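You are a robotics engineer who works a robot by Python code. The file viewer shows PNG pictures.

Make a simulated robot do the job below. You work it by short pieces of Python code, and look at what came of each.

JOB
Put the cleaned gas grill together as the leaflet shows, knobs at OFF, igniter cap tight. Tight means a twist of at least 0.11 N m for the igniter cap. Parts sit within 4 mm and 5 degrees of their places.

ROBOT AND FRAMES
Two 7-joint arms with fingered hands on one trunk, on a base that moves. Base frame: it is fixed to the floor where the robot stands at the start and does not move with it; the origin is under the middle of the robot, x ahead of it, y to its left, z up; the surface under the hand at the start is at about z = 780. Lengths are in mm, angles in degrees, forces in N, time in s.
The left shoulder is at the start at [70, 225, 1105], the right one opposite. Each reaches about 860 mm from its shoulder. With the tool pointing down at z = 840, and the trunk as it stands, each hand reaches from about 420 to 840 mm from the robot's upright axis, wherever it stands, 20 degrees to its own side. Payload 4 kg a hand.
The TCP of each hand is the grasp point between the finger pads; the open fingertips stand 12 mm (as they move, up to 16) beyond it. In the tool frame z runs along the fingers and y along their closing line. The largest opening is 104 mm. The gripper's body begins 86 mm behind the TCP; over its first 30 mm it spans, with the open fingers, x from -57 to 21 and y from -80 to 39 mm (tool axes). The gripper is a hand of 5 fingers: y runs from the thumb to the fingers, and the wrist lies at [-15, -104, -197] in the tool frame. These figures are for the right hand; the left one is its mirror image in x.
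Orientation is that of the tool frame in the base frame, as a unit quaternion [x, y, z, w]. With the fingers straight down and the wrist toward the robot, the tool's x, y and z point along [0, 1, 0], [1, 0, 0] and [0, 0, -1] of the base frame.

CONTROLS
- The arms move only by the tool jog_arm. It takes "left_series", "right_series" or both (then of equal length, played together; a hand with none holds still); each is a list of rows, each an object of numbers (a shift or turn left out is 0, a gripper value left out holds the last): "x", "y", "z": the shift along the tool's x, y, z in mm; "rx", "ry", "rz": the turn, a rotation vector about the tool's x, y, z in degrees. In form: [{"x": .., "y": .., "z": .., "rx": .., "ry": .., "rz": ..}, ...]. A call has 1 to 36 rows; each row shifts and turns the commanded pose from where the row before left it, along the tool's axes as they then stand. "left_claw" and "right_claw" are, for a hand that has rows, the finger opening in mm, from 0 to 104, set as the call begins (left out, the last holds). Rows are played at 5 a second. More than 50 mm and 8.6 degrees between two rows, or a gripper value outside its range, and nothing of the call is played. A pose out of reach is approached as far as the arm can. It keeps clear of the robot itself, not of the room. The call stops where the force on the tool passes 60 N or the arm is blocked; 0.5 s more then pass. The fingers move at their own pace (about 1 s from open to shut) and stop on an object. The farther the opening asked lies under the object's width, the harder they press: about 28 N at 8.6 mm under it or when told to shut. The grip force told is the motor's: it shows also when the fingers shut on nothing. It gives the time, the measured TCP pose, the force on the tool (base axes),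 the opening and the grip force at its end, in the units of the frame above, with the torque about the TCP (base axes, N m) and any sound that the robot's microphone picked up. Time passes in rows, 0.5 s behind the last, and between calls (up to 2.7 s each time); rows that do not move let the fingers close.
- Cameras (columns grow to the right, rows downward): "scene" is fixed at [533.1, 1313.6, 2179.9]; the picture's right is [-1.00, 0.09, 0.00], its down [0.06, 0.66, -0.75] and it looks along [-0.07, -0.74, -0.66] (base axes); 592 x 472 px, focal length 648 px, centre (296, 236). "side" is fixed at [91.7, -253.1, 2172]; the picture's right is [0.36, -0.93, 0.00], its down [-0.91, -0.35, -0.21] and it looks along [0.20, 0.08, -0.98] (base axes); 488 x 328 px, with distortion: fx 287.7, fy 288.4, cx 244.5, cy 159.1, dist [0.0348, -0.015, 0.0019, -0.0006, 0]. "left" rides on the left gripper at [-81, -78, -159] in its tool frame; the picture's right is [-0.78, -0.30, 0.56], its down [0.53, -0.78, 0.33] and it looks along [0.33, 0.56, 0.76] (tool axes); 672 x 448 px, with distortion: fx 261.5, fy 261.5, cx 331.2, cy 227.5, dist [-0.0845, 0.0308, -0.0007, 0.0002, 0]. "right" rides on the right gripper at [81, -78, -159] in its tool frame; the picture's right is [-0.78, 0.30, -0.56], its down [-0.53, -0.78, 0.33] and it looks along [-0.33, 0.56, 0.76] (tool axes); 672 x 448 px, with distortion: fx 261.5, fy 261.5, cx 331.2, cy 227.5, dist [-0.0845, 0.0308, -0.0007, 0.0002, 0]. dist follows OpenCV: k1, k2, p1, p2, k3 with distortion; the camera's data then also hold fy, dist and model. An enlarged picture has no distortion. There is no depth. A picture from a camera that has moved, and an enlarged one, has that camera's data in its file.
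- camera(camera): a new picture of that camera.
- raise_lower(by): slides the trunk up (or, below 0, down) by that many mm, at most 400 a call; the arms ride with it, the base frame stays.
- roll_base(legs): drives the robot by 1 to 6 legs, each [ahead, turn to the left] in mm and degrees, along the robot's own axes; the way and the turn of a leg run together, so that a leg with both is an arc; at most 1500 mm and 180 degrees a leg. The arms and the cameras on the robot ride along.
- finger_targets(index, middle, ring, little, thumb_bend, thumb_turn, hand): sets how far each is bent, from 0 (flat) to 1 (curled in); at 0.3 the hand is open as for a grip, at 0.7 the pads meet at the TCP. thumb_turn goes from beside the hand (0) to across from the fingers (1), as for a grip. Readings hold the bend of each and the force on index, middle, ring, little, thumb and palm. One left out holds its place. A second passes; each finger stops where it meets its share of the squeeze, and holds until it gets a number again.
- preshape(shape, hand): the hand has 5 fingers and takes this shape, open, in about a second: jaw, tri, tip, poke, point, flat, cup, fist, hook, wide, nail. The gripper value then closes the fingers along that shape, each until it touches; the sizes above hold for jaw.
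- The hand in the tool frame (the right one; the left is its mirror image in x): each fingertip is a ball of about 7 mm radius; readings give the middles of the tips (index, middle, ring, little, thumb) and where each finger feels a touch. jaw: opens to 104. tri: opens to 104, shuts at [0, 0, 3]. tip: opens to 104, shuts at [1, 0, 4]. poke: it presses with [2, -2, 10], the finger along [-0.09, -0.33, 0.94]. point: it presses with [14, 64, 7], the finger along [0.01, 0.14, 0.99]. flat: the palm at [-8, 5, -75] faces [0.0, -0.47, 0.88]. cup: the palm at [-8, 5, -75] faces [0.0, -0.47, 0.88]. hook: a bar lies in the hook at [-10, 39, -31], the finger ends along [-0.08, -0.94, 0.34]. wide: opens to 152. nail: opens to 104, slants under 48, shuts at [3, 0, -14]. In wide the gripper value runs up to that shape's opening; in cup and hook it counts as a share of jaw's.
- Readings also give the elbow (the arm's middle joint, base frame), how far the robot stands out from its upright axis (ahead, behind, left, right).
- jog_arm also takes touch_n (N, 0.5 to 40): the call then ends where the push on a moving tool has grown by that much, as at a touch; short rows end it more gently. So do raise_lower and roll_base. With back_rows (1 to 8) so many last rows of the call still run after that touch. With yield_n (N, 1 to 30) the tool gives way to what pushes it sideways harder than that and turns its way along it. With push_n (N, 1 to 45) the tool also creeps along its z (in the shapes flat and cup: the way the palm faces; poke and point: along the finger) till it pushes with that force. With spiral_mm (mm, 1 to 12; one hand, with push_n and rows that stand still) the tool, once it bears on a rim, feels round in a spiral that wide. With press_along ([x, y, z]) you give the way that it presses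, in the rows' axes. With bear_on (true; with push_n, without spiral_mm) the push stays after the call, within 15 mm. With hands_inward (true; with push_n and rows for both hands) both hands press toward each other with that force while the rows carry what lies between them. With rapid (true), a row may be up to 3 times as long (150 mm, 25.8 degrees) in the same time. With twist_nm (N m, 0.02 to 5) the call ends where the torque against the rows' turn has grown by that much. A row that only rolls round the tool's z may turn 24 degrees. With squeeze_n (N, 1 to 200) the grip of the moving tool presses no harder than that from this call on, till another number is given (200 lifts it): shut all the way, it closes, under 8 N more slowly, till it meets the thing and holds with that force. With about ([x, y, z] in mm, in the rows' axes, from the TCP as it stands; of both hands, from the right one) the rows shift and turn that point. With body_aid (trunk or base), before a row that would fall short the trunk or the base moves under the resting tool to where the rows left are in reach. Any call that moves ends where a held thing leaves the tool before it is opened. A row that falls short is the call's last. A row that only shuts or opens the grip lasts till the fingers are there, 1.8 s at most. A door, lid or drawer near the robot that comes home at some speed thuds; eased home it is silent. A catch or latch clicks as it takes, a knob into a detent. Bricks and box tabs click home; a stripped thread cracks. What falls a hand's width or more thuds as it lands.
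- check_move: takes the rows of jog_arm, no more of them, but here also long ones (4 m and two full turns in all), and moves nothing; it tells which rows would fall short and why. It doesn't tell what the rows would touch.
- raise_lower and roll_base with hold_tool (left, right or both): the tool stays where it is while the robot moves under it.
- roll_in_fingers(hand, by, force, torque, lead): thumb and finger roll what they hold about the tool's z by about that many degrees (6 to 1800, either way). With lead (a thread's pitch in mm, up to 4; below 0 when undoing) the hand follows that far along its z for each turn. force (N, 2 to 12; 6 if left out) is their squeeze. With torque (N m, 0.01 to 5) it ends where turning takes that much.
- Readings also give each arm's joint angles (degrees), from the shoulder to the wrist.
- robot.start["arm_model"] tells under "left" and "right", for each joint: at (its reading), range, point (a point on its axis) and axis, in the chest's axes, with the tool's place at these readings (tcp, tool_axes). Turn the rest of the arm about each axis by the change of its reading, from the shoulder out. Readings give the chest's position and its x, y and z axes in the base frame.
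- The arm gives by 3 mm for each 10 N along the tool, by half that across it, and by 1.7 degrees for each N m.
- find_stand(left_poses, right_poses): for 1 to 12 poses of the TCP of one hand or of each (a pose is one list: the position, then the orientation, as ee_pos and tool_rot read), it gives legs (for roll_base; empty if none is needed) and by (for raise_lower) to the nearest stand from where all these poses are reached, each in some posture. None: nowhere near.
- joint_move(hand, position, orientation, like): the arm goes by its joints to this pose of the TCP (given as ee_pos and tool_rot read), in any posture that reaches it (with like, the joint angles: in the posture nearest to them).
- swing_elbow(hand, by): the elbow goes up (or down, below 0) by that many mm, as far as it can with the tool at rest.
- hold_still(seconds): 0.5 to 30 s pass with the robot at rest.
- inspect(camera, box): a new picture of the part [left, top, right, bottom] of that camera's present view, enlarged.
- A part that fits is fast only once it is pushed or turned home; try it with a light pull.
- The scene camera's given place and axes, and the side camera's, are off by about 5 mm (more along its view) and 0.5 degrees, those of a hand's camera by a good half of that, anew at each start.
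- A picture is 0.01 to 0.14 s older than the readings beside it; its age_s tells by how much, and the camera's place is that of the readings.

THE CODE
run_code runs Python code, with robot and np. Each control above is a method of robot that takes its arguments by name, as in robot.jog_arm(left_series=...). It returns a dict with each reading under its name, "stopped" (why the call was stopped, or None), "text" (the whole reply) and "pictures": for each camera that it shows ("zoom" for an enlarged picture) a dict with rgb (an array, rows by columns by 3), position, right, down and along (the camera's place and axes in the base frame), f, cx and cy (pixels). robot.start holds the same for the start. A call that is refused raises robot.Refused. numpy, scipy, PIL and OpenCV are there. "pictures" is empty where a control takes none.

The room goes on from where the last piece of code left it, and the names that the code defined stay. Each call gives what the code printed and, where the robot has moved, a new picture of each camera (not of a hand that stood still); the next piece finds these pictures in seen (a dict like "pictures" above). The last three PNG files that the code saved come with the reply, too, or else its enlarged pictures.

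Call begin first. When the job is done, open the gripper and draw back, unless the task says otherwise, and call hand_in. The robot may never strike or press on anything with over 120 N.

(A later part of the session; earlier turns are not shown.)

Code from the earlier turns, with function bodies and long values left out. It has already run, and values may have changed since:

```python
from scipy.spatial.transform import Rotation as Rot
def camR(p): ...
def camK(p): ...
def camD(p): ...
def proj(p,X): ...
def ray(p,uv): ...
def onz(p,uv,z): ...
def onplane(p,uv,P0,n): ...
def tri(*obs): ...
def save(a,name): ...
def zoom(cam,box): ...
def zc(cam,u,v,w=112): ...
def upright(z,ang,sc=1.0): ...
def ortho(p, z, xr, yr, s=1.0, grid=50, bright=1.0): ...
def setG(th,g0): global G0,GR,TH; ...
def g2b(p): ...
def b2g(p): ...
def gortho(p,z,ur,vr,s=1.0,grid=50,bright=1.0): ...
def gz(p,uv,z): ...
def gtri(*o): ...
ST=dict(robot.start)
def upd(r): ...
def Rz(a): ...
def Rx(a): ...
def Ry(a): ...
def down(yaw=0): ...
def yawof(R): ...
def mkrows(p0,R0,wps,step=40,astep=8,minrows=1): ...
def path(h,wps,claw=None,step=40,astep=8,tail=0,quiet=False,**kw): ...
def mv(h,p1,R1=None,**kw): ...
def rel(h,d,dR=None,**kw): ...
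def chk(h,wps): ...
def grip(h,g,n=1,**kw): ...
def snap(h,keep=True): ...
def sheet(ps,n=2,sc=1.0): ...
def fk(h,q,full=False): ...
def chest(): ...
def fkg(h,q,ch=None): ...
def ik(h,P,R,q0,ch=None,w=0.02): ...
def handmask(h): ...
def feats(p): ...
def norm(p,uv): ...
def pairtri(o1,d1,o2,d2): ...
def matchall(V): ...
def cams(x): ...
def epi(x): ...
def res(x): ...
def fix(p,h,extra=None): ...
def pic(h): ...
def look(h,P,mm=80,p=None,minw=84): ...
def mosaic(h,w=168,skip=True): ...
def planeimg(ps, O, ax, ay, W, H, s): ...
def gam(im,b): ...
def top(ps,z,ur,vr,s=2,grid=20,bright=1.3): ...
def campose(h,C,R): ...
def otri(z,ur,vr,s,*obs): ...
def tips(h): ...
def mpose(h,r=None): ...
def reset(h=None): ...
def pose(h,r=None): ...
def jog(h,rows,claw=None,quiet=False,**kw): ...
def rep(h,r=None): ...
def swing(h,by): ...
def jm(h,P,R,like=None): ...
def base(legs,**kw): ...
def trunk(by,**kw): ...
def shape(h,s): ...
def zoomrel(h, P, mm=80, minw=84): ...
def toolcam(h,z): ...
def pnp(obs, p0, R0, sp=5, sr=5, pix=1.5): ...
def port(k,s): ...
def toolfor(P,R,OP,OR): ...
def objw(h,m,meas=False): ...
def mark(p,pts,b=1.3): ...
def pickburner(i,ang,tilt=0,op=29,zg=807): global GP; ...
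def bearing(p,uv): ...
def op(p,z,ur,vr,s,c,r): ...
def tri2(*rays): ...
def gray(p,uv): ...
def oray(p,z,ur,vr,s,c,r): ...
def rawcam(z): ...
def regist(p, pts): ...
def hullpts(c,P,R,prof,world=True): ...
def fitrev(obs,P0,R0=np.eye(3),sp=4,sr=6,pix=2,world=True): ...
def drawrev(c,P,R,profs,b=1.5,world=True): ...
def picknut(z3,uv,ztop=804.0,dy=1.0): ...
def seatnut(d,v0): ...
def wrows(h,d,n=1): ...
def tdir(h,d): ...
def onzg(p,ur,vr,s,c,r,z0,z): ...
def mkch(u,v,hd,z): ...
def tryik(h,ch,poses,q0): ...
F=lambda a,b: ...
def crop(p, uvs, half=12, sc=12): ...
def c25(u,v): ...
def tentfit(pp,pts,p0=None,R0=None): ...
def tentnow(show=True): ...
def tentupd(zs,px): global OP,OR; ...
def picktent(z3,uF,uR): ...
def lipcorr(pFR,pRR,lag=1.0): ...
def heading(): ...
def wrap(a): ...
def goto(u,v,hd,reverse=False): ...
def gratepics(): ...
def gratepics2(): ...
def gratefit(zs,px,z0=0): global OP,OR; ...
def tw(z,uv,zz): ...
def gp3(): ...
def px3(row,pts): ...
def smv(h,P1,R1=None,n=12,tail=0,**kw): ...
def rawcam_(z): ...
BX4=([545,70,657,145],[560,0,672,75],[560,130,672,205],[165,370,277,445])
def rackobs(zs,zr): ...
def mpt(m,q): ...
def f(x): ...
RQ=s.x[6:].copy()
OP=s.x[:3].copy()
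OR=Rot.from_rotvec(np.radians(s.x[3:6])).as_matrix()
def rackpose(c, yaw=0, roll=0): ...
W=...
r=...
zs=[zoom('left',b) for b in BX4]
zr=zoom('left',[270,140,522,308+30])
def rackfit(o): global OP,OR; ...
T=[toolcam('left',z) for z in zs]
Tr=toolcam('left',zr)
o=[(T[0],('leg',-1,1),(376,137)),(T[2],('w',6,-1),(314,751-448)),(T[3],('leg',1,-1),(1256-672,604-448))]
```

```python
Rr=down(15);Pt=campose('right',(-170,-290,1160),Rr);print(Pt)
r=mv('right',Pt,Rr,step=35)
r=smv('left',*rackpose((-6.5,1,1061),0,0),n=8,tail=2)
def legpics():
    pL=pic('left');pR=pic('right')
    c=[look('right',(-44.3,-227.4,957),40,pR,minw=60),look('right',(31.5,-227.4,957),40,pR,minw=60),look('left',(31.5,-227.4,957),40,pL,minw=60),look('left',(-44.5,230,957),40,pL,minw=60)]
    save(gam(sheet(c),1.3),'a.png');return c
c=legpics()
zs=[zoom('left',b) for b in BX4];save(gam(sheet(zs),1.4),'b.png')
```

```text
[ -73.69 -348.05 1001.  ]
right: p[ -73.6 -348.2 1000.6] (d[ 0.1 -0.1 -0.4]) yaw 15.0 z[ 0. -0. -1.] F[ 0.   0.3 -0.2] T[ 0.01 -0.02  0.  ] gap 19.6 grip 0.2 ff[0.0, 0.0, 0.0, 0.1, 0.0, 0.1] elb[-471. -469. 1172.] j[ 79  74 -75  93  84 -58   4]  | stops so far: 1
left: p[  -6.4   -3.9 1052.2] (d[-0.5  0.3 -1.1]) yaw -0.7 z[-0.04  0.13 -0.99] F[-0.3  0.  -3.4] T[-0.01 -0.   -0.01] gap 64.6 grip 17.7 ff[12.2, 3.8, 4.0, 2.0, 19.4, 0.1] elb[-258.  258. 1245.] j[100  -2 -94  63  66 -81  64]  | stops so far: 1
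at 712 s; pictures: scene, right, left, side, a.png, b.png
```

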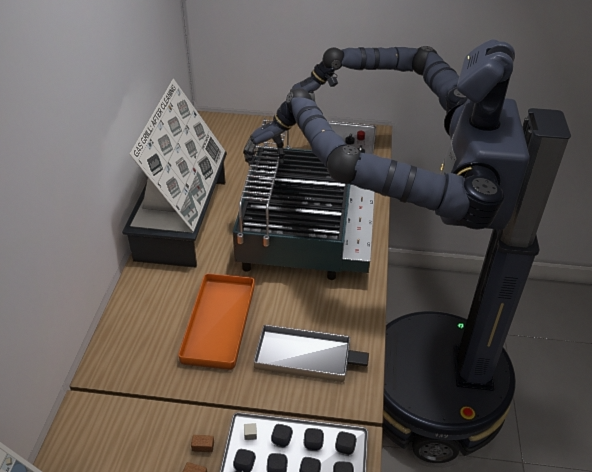

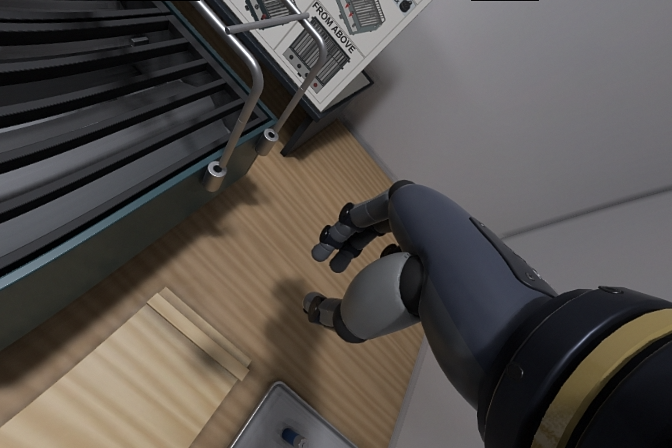

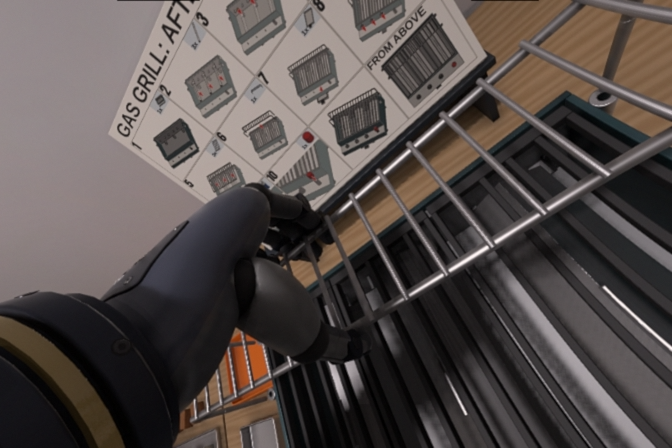

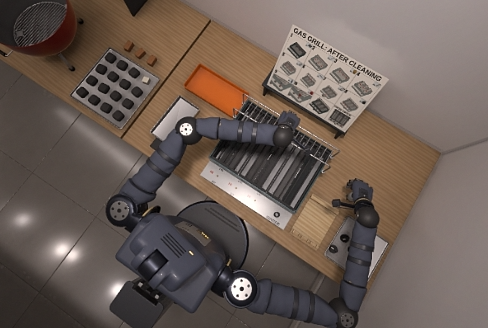

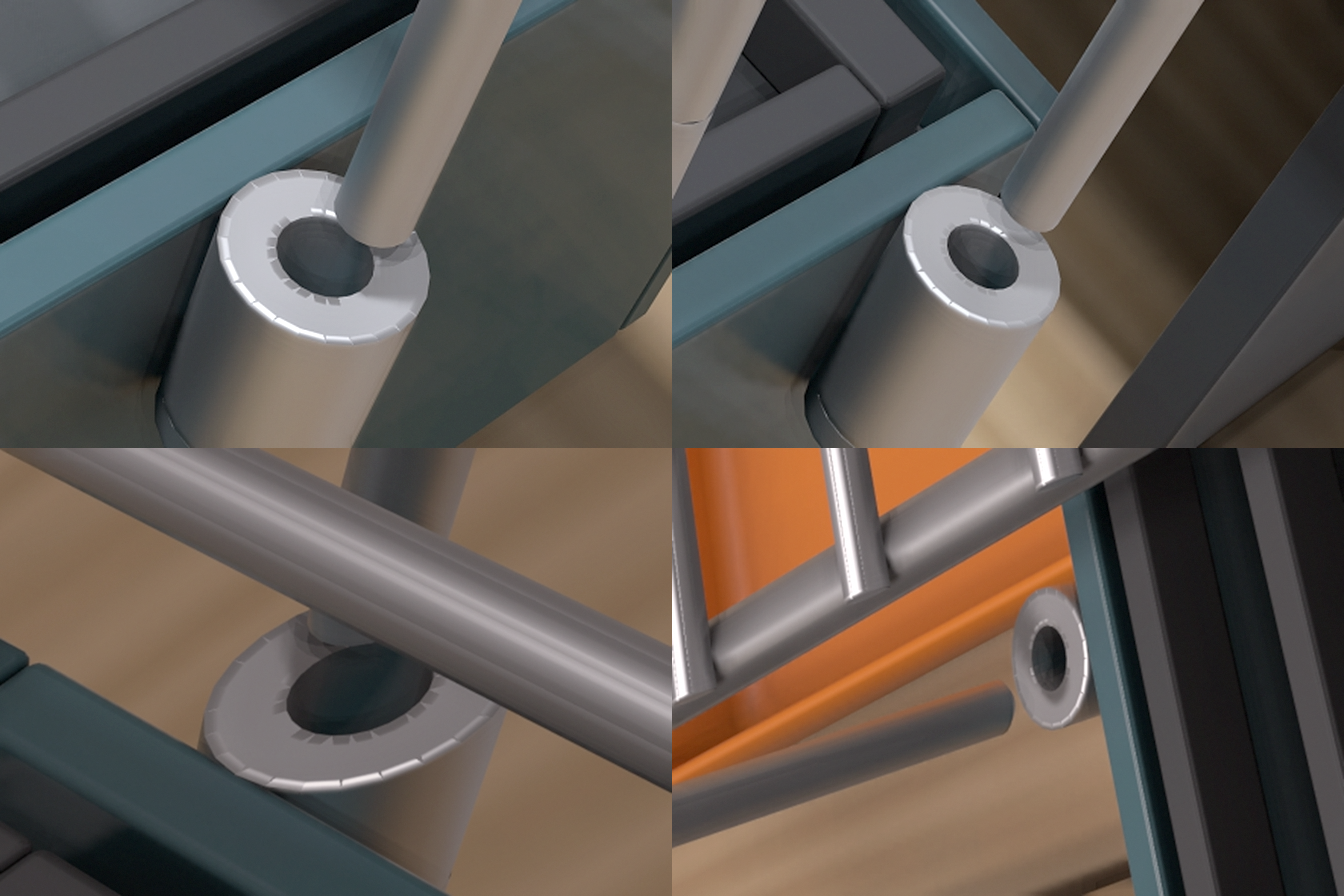

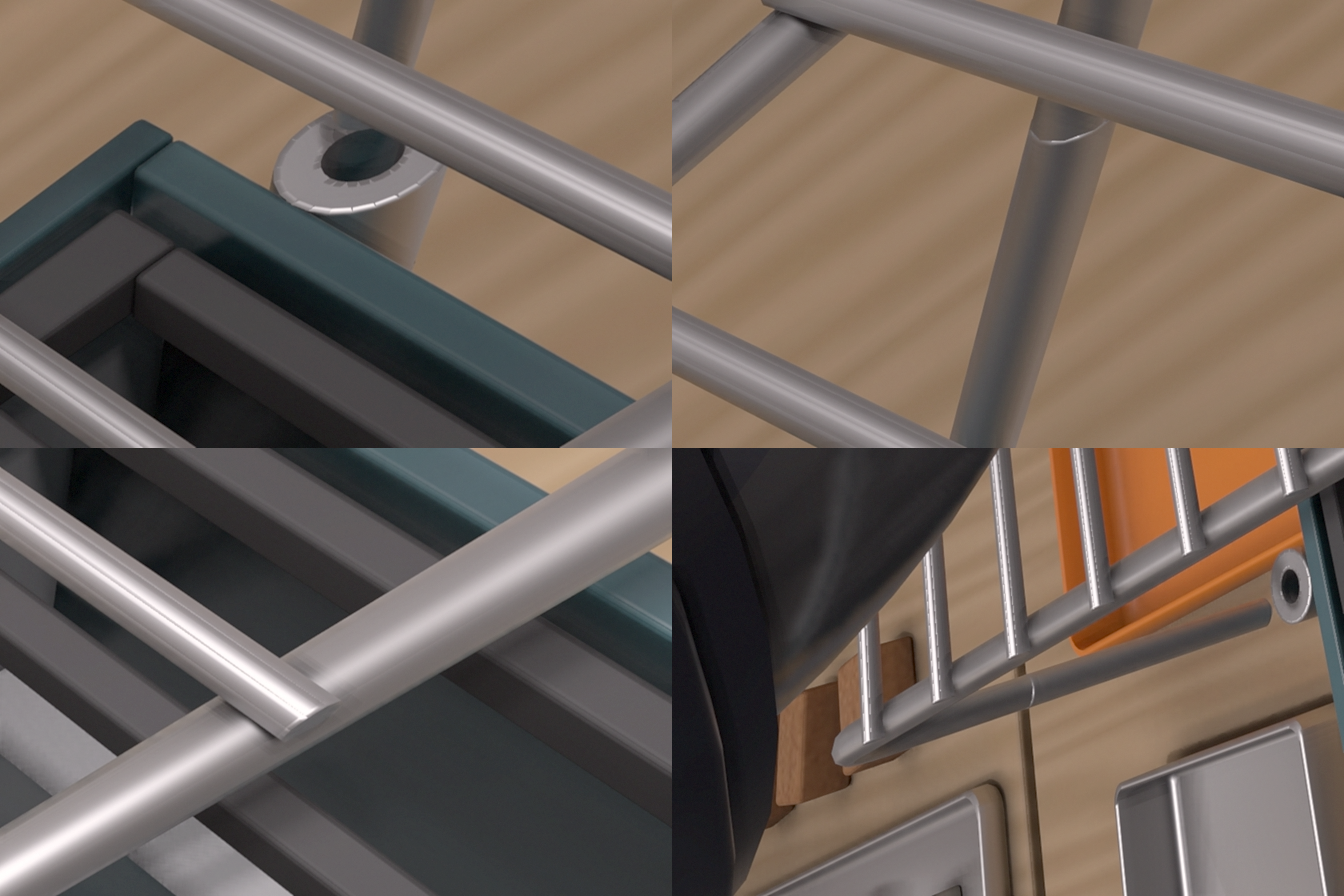

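```python
T=[toolcam('left',z) for z in zs]
o=[(T[0],('leg',-1,1),(358,118)),(T[2],('w',6,-1),(309,721-448)),(T[3],('leg',1,-1),(1264-672,614-448))]
for k_,(u,v) in zip(range(-8,-2),[(874,737),(942,699),(1018,654),(1102,605),(1193,552),(1295,492)]): o.append((T[3],('w',k_,-1),(u-672,v-448)))
rackfit(o)
SRR=gtri((c[1],(311,256)),(c[2],(360,241)));TRR=gtri((c[1],(360,207)),(c[2],(368,167)));print('socket RR',SRR,'tip RR',TRR,(TRR[0]-SRR[0]).round(1))
zz=SRR[0][2];zt=TRR[0][2]
print('RF',gz(c[0],(325,256),zz).round(1),gz(c[0],(376,215),zt).round(1))
print('left cam sockets RR',gz(c[2],(360,241),zz).round(1),'LF',gz(c[3],(377,210),zz).round(1))
print(mpose('left')[0]-pose('left')[0])
```

```text
pnp shift [-0.57 -0.09 -0.03 -0.2  -0.21 -0.69] rms px 1.2 sd [0.14 0.08 0.13 0.12 0.06 0.03]
OP [ 5.5 -0.8 -7.5] [-2.29 -7.3  -1.49]
RF [ -41.4 -228.6  961.1]
RR [  33.6 -227.7  961.4]
LF [-46.6 228.8 960.8]
LR [ 28.4 229.6 961.1]
socket RR (array([  30.25, -227.55,  954.2 ]), [1.3, 1.3]) tip RR (array([  31.81, -228.18,  961.52]), [0.8, 0.8]) [ 1.6 -0.6  7.3]
RF [ -45.9 -227.3  954.2] [ -44.3 -229.   961.5]
left cam sockets RR [  31.4 -228.5  954.2] LF [-44.3 225.4 954.2]
[-0.51  0.29 -1.07]
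at 712 s; pictures: none, as the robot has not moved
```

```python
def rackrel(d,yaw=0,roll=0,pitch=0,about=(0,0,0),n=3,**kw):
    p,R=pose('left');A=objw('left',about);dR=Rz(yaw)@Rx(roll)@Ry(pitch)
    P1=A+dR@(p-A)+np.array(d,float);R1=dR@R
    rv=Rot.from_matrix(dR).as_rotvec()
    return path('left',[(p+(P1-p)*a,Rot.from_rotvec(rv*a).as_matrix()@R) for a in np.arange(1,n+1)/n],**kw)
r=rackrel((0.9,0,-3),yaw=-0.54,roll=0.5,tail=2)
c=legpics()
```

```text
left: p[  -5.4   -3.5 1049. ] (d[ 0.4  0.7 -0.3]) yaw -1.2 z[-0.04  0.14 -0.99] F[-0.5 -0.3 -3.4] T[-0.01 -0.01 -0.03] gap 64.6 grip 18.1 ff[12.3, 3.8, 4.1, 2.0, 19.5, 0.0] elb[-256.  258. 1243.] j[100  -2 -94  62  66 -81  63]  | stops so far: 1
at 713 s; pictures: scene, side, a.png
```

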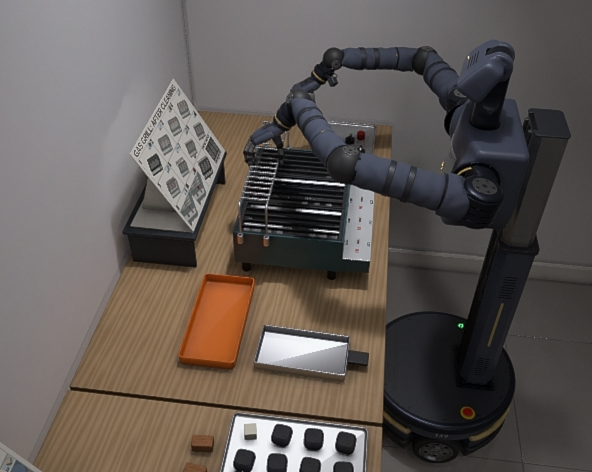

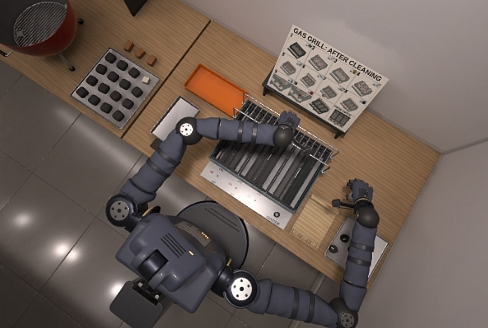

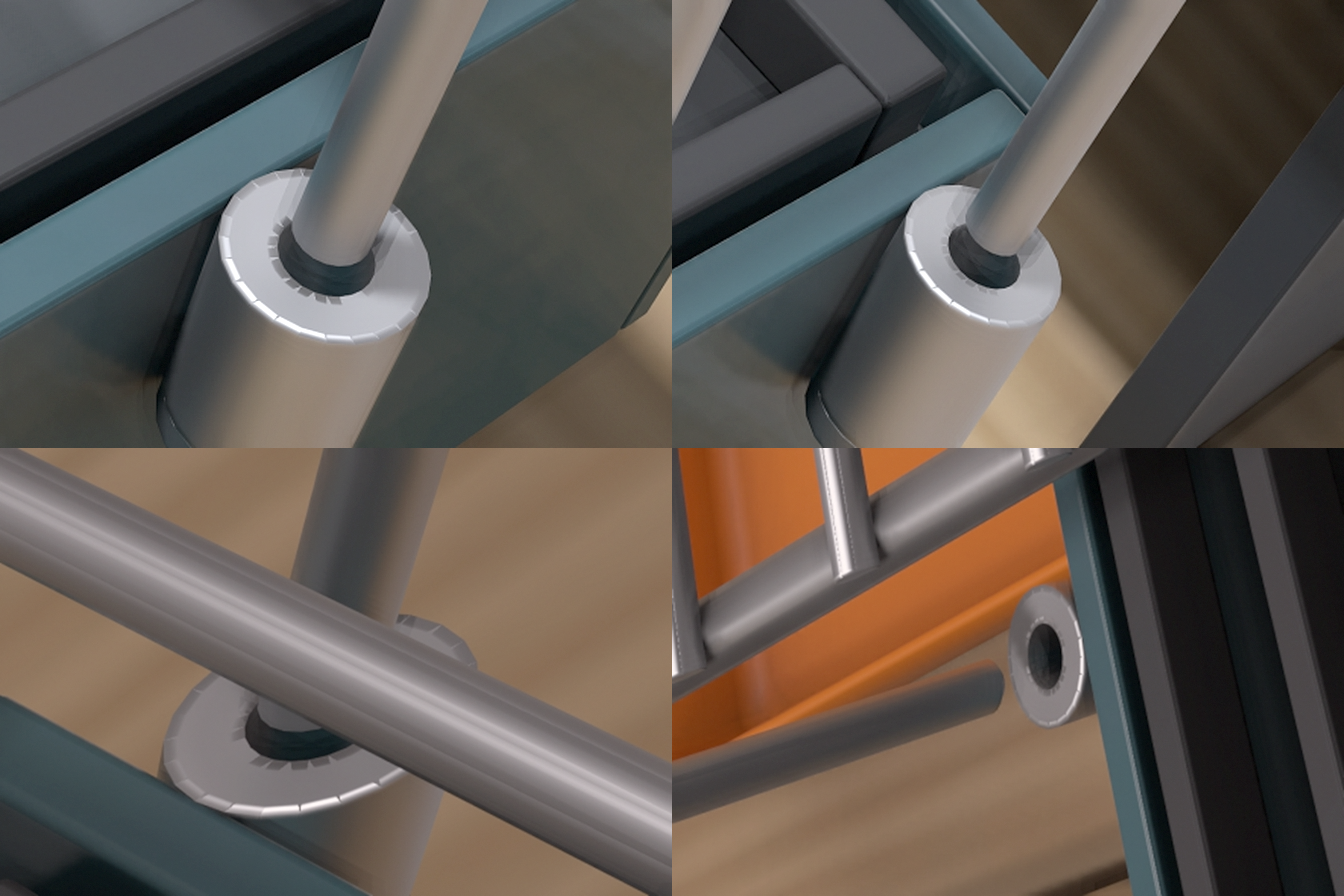

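```python
r=rackrel((0,0,-5),yaw=-0.15,about=(-228.7,0,99),n=5,tail=2,touch_n=3)
c=legpics()
```

```text
left: p[  -5.    -3.5 1043.7] (d[-0.4  0.1 -1.1]) yaw -1.3 z[-0.04  0.14 -0.99] F[ 0.2  0.5 -3.1] T[-0.05 -0.03  0.02] gap 64.6 grip 18.4 ff[12.0, 4.1, 4.0, 2.0, 19.9, 0.1] elb[-256.  255. 1236.] j[ 99  -3 -94  62  66 -81  63]  | stops so far: 1
at 715 s; pictures: scene, left, side, a.png
```

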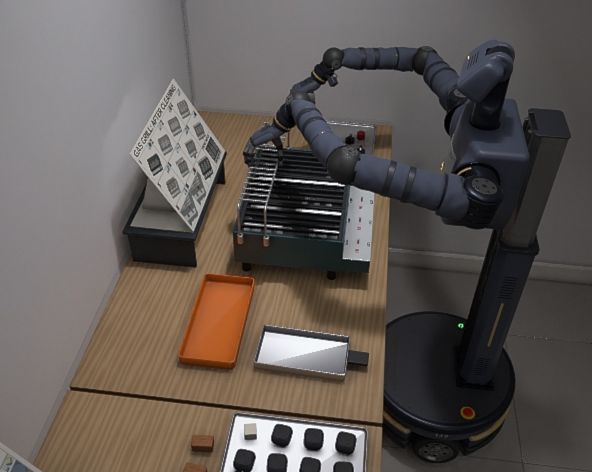

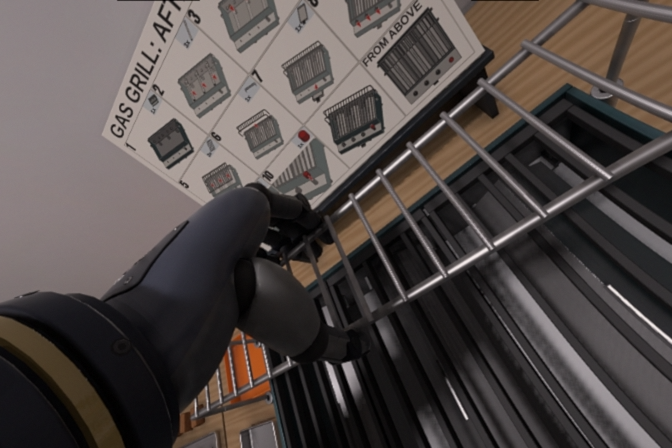

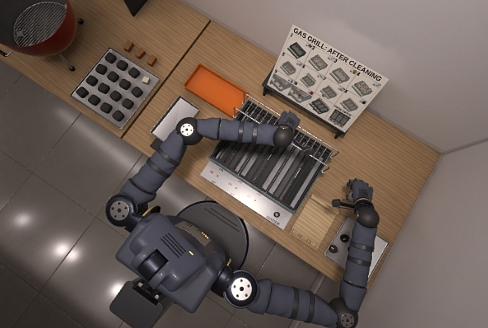

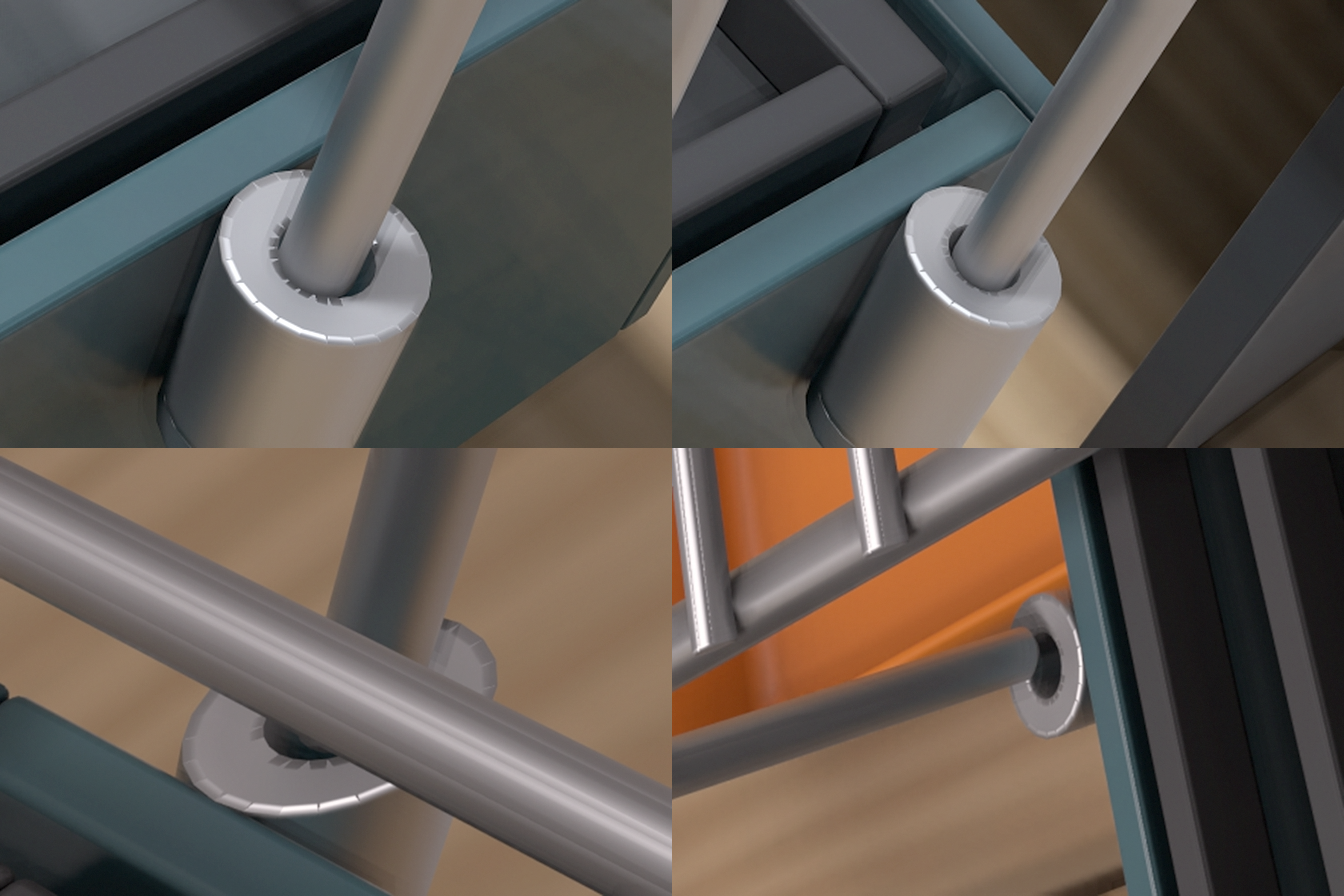

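```python
r=rackrel((0,0,-1),yaw=0.17,about=(-228.7,0,99),n=2,tail=2,touch_n=3)
c=legpics()
```

```text
left: p[  -5.6   -3.5 1042.7] (d[-0.1 -0.   0.1]) yaw -1.1 z[-0.04  0.14 -0.99] F[ 0.3  0.1 -4.2] T[-0.02  0.01 -0.01] gap 65.6 grip 18.1 ff[11.3, 4.2, 4.0, 1.3, 19.3, 0.0] elb[-255.  258. 1241.] j[ 99  -2 -94  62  66 -81  63]  | stops so far: 1
at 716 s; pictures: scene, side, a.png
```

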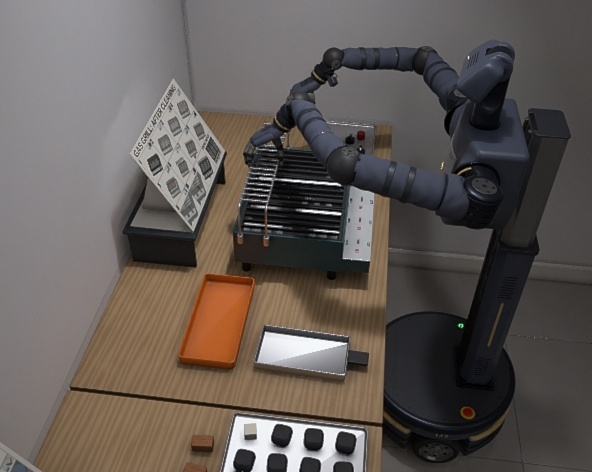

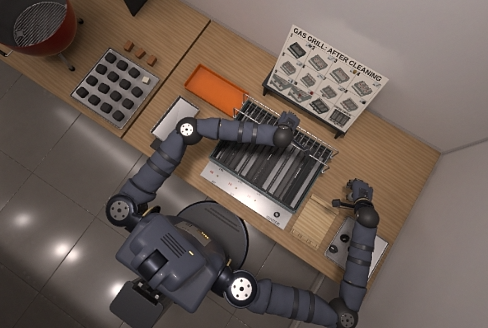

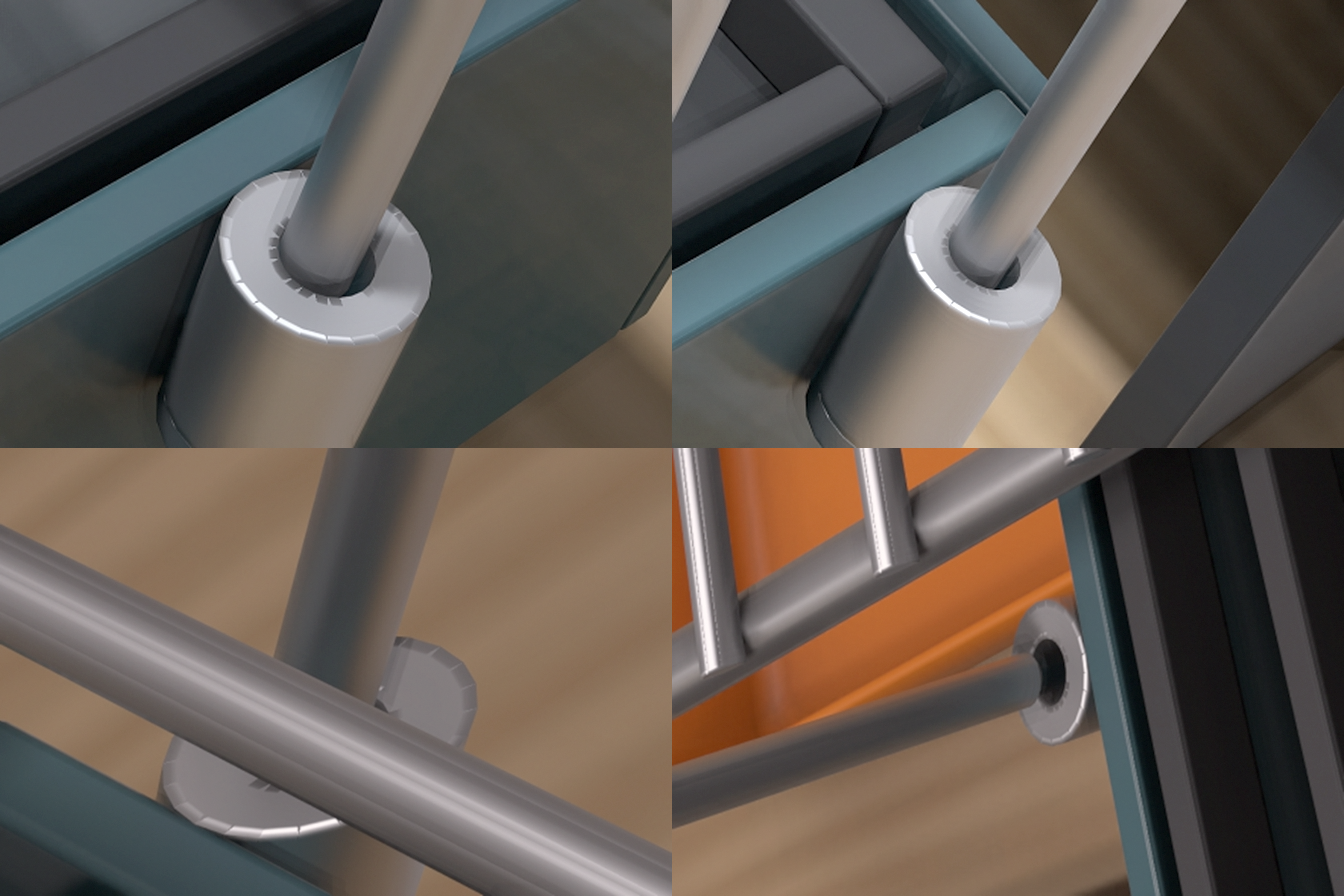

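```python
r=rackrel((0,0,-3),roll=-0.5,about=(-228.7,0,99),n=5,tail=2,touch_n=4)
c=legpics()
save(gam(zoom('scene',[220,205,290,260])['rgb'],1.3),'b.png')
```

```text
left: p[  -5.6   -2.6 1037.6] (d[ 0.3  0.4 -0.5]) yaw -1.2 z[-0.04  0.13 -0.99] F[-0.5 -1.  -4.4] T[ 0.01  0.01 -0.03] gap 65.6 grip 18.1 ff[11.5, 4.3, 3.9, 1.8, 19.3, 0.1] elb[-253.  263. 1237.] j[ 99  -2 -94  63  65 -80  64]  | stops so far: 1
at 718 s; pictures: scene, left, side, a.png, b.png
```

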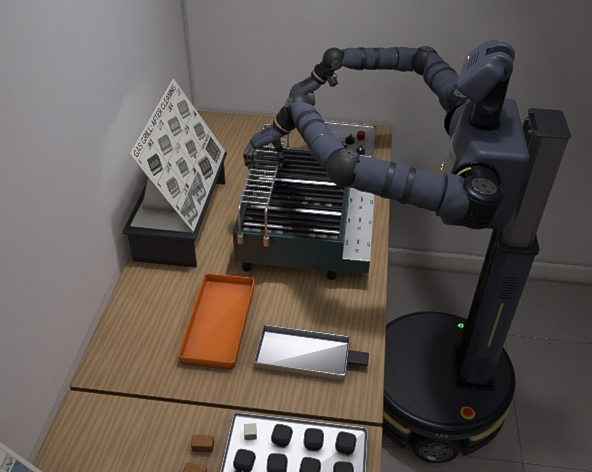

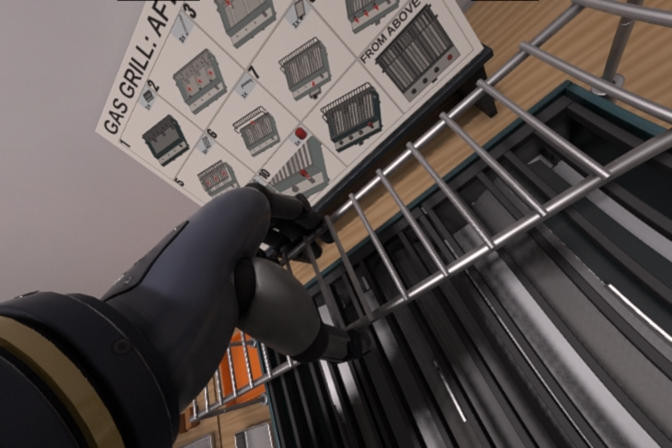

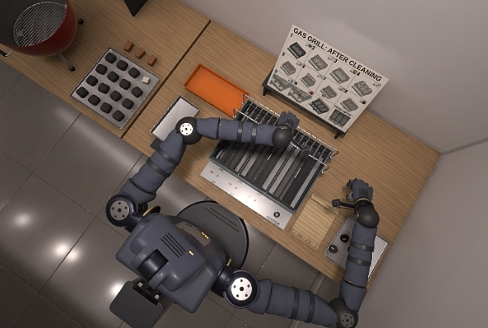

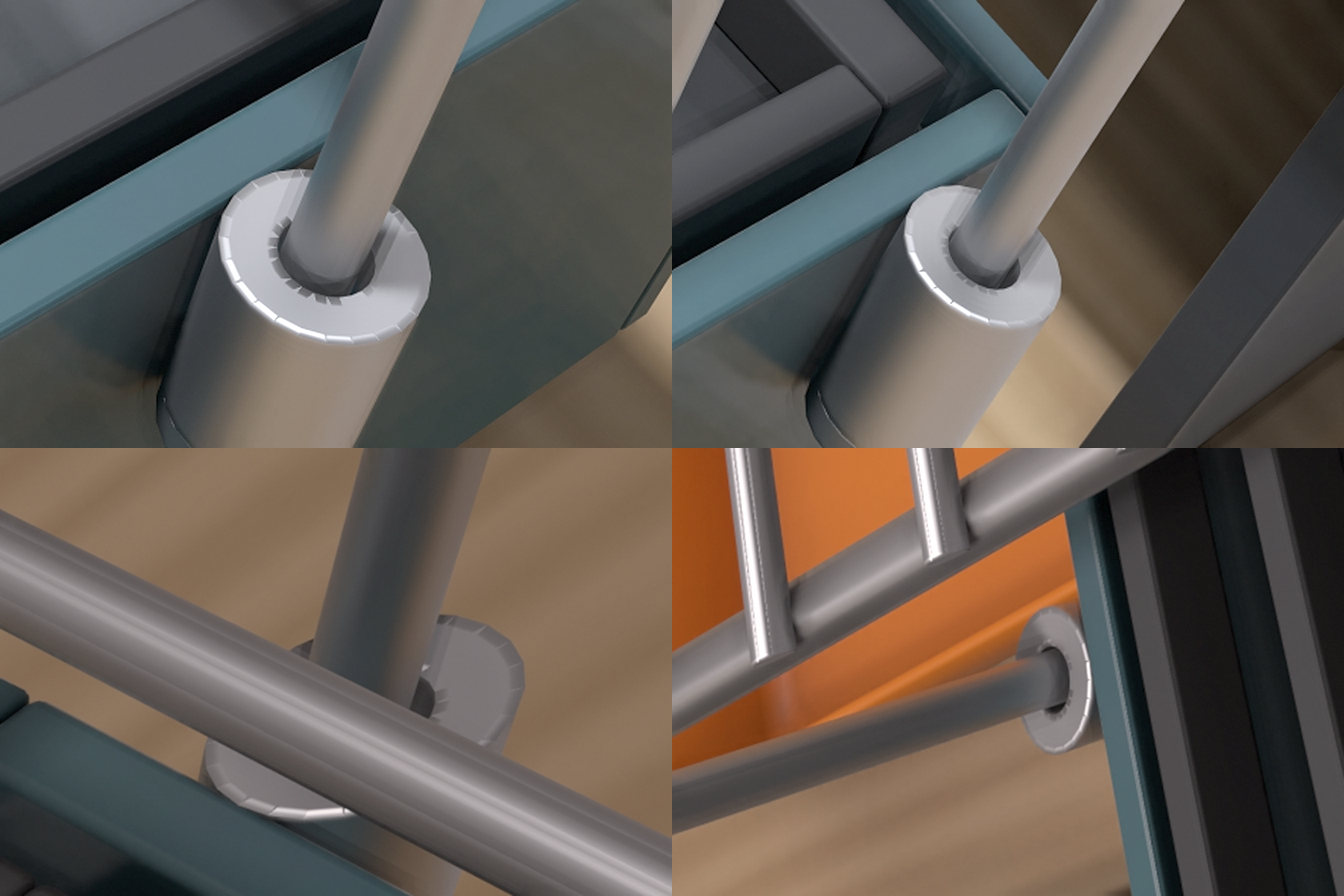

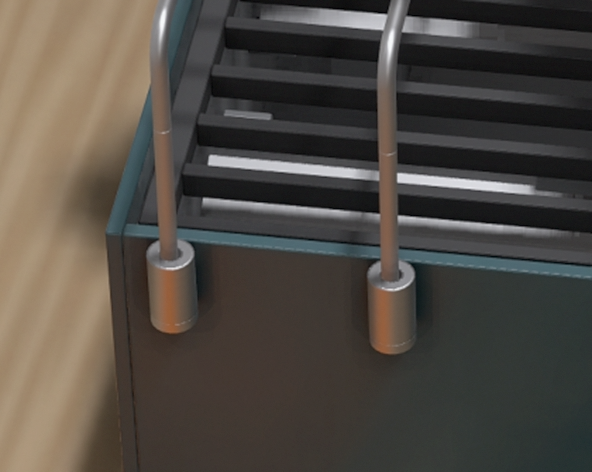

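```python
r=rel('left',(0,0,-32),step=2,touch_n=6)
print(objw('left',(0,0,0)),objw('left',(0,0,99.2)))
c=legpics()
save(gam(zoom('scene',[220,205,290,260])['rgb'],1.3),'b.png')
```

```text
left: p[  -4.9   -2.3 1016.9] (d[0. 0. 0.]) yaw -1.1 z[-0.04  0.13 -0.99] F[ 0.1  0.5 -1.5] T[-0.02  0.02  0.05] gap 63.6 grip 18.7 ff[11.9, 3.5, 4.3, 3.0, 18.8, 0.0] elb[-253.  262. 1221.] j[ 95  -2 -93  63  62 -80  64] | STOP: stopped in row 13 (left hand): the force on the tool changed by as much as was asked; the commanded pose now lies on the row's line, as far along as the tool got | stops so far: 1 ; stopped in row 13 (left hand): the force on the tool changed by as much as was asked; the commanded pose now lies on the row's line, as far along as the tool got
[  -5.26    2.11 1025.09] [ -5.06   2.49 925.89]
at 721 s; pictures: scene, left, side, a.png, b.png
```

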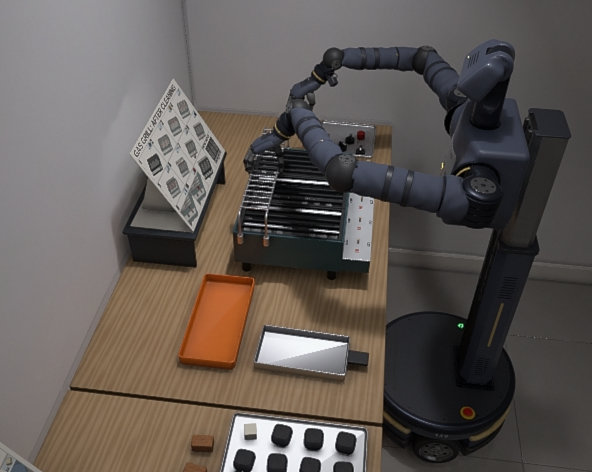

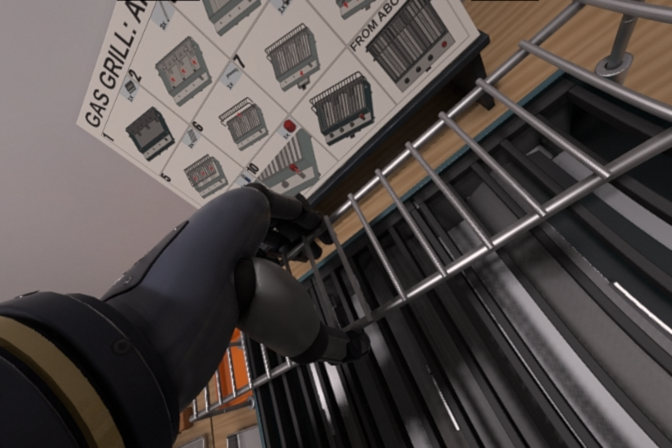

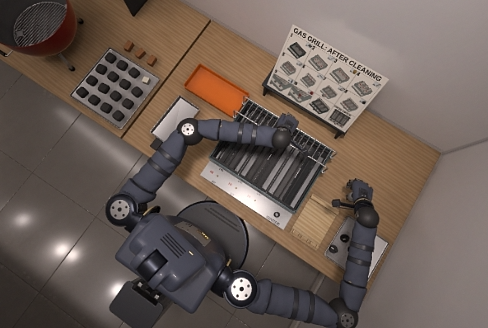

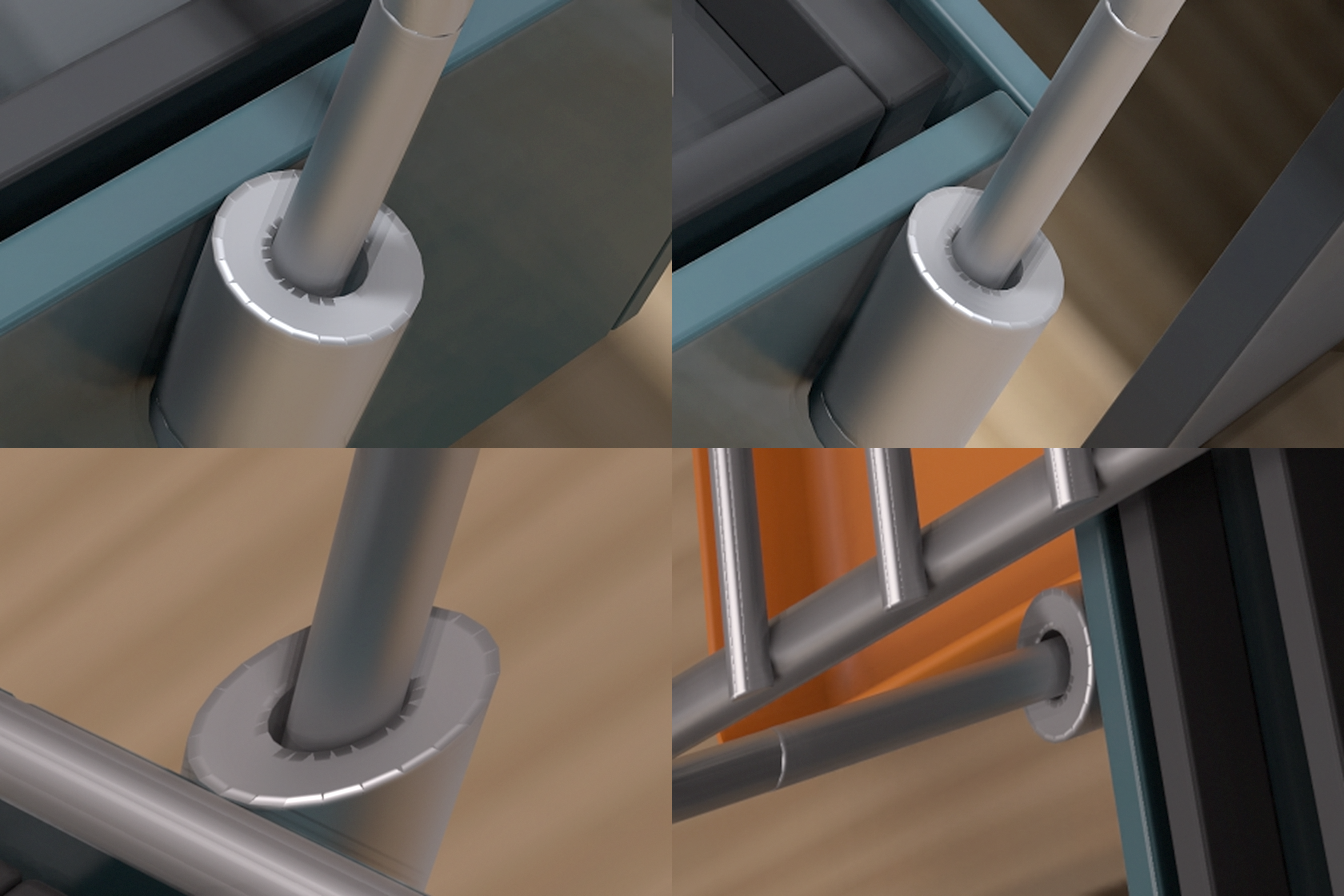

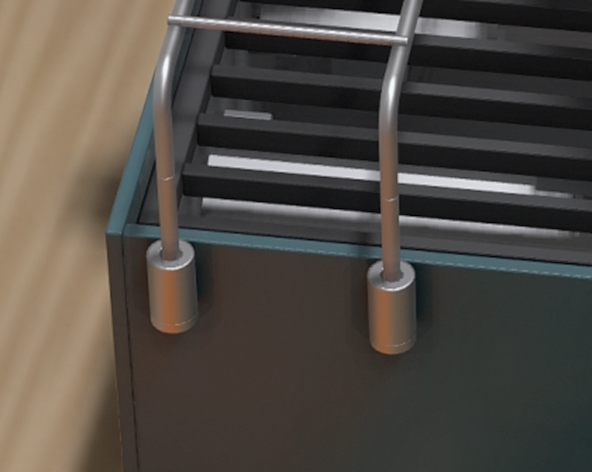

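```python
S=gz(c[0],(318,256),952.3);print(S)
for dz in(24,26,28,30):
    h=hullpts(c[0],S-[0,0,dz],np.eye(3),[(0,7.9)]).reshape(-1,2);print(dz,h[np.argmin(h[:,0])])
r=rel('left',(0,0,-4),step=1,touch_n=7)
print(objw('left',(0,0,99.2)))
r=grip('left',102,n=6)
tips('left')
c2=legpics()
```

```text
[ -44.73 -226.58  952.3 ]
24 [158.49 379.08]
26 [154.42 390.03]
28 [150.4  400.85]
30 [146.44 411.53]
left: p[  -4.9   -2.5 1016.7] (d[0. 0. 0.]) yaw -1.1 z[-0.04  0.13 -0.99] F[-0.5  0.5 -0.6] T[0.03 0.05 0.02] gap 63.2 grip 17.8 ff[11.7, 3.6, 4.2, 3.7, 18.6, 0.0] elb[-253.  262. 1221.] j[ 95  -2 -93  63  62 -80  64] | STOP: stopped in row 4 (left hand): the force on the tool changed by as much as was asked; the commanded pose now lies on the row's line, as far along as the tool got | stops so far: 1 ; stopped in row 4 (left hand): the force on the tool changed by as much as was asked; the commanded pose now lies on the row's line, as far along as the tool got
[ -5.12   2.28 925.69]
left: p[  -5.2   -3.1 1017. ] (d[-0.3 -0.5  0.3]) yaw -1.1 z[-0.04  0.13 -0.99] F[ 0.4 -1.2  0.7] T[ 0.    0.04 -0.01] gap 95.0 grip 0.0 ff[0.1, 0.0, 0.0, 0.0, 0.0, 0.1] elb[-253.  262. 1218.] j[ 95  -2 -93  63  62 -80  64]  | stops so far: 1
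tips tool [[-6.1, 57.6, 3.0], [10.8, 58.2, 3.9], [27.4, 58.6, 0.5], [43.0, 57.0, -18.8], [0.3, -57.6, 1.5]]
tips world [[52.1, -9.9, 1011.0], [53.1, 7.0, 1012.3], [54.0, 23.0, 1017.8], [53.5, 36.0, 1039.0], [-62.8, -1.4, 1017.8]]
at 727 s; pictures: scene, left, side, a.png
```

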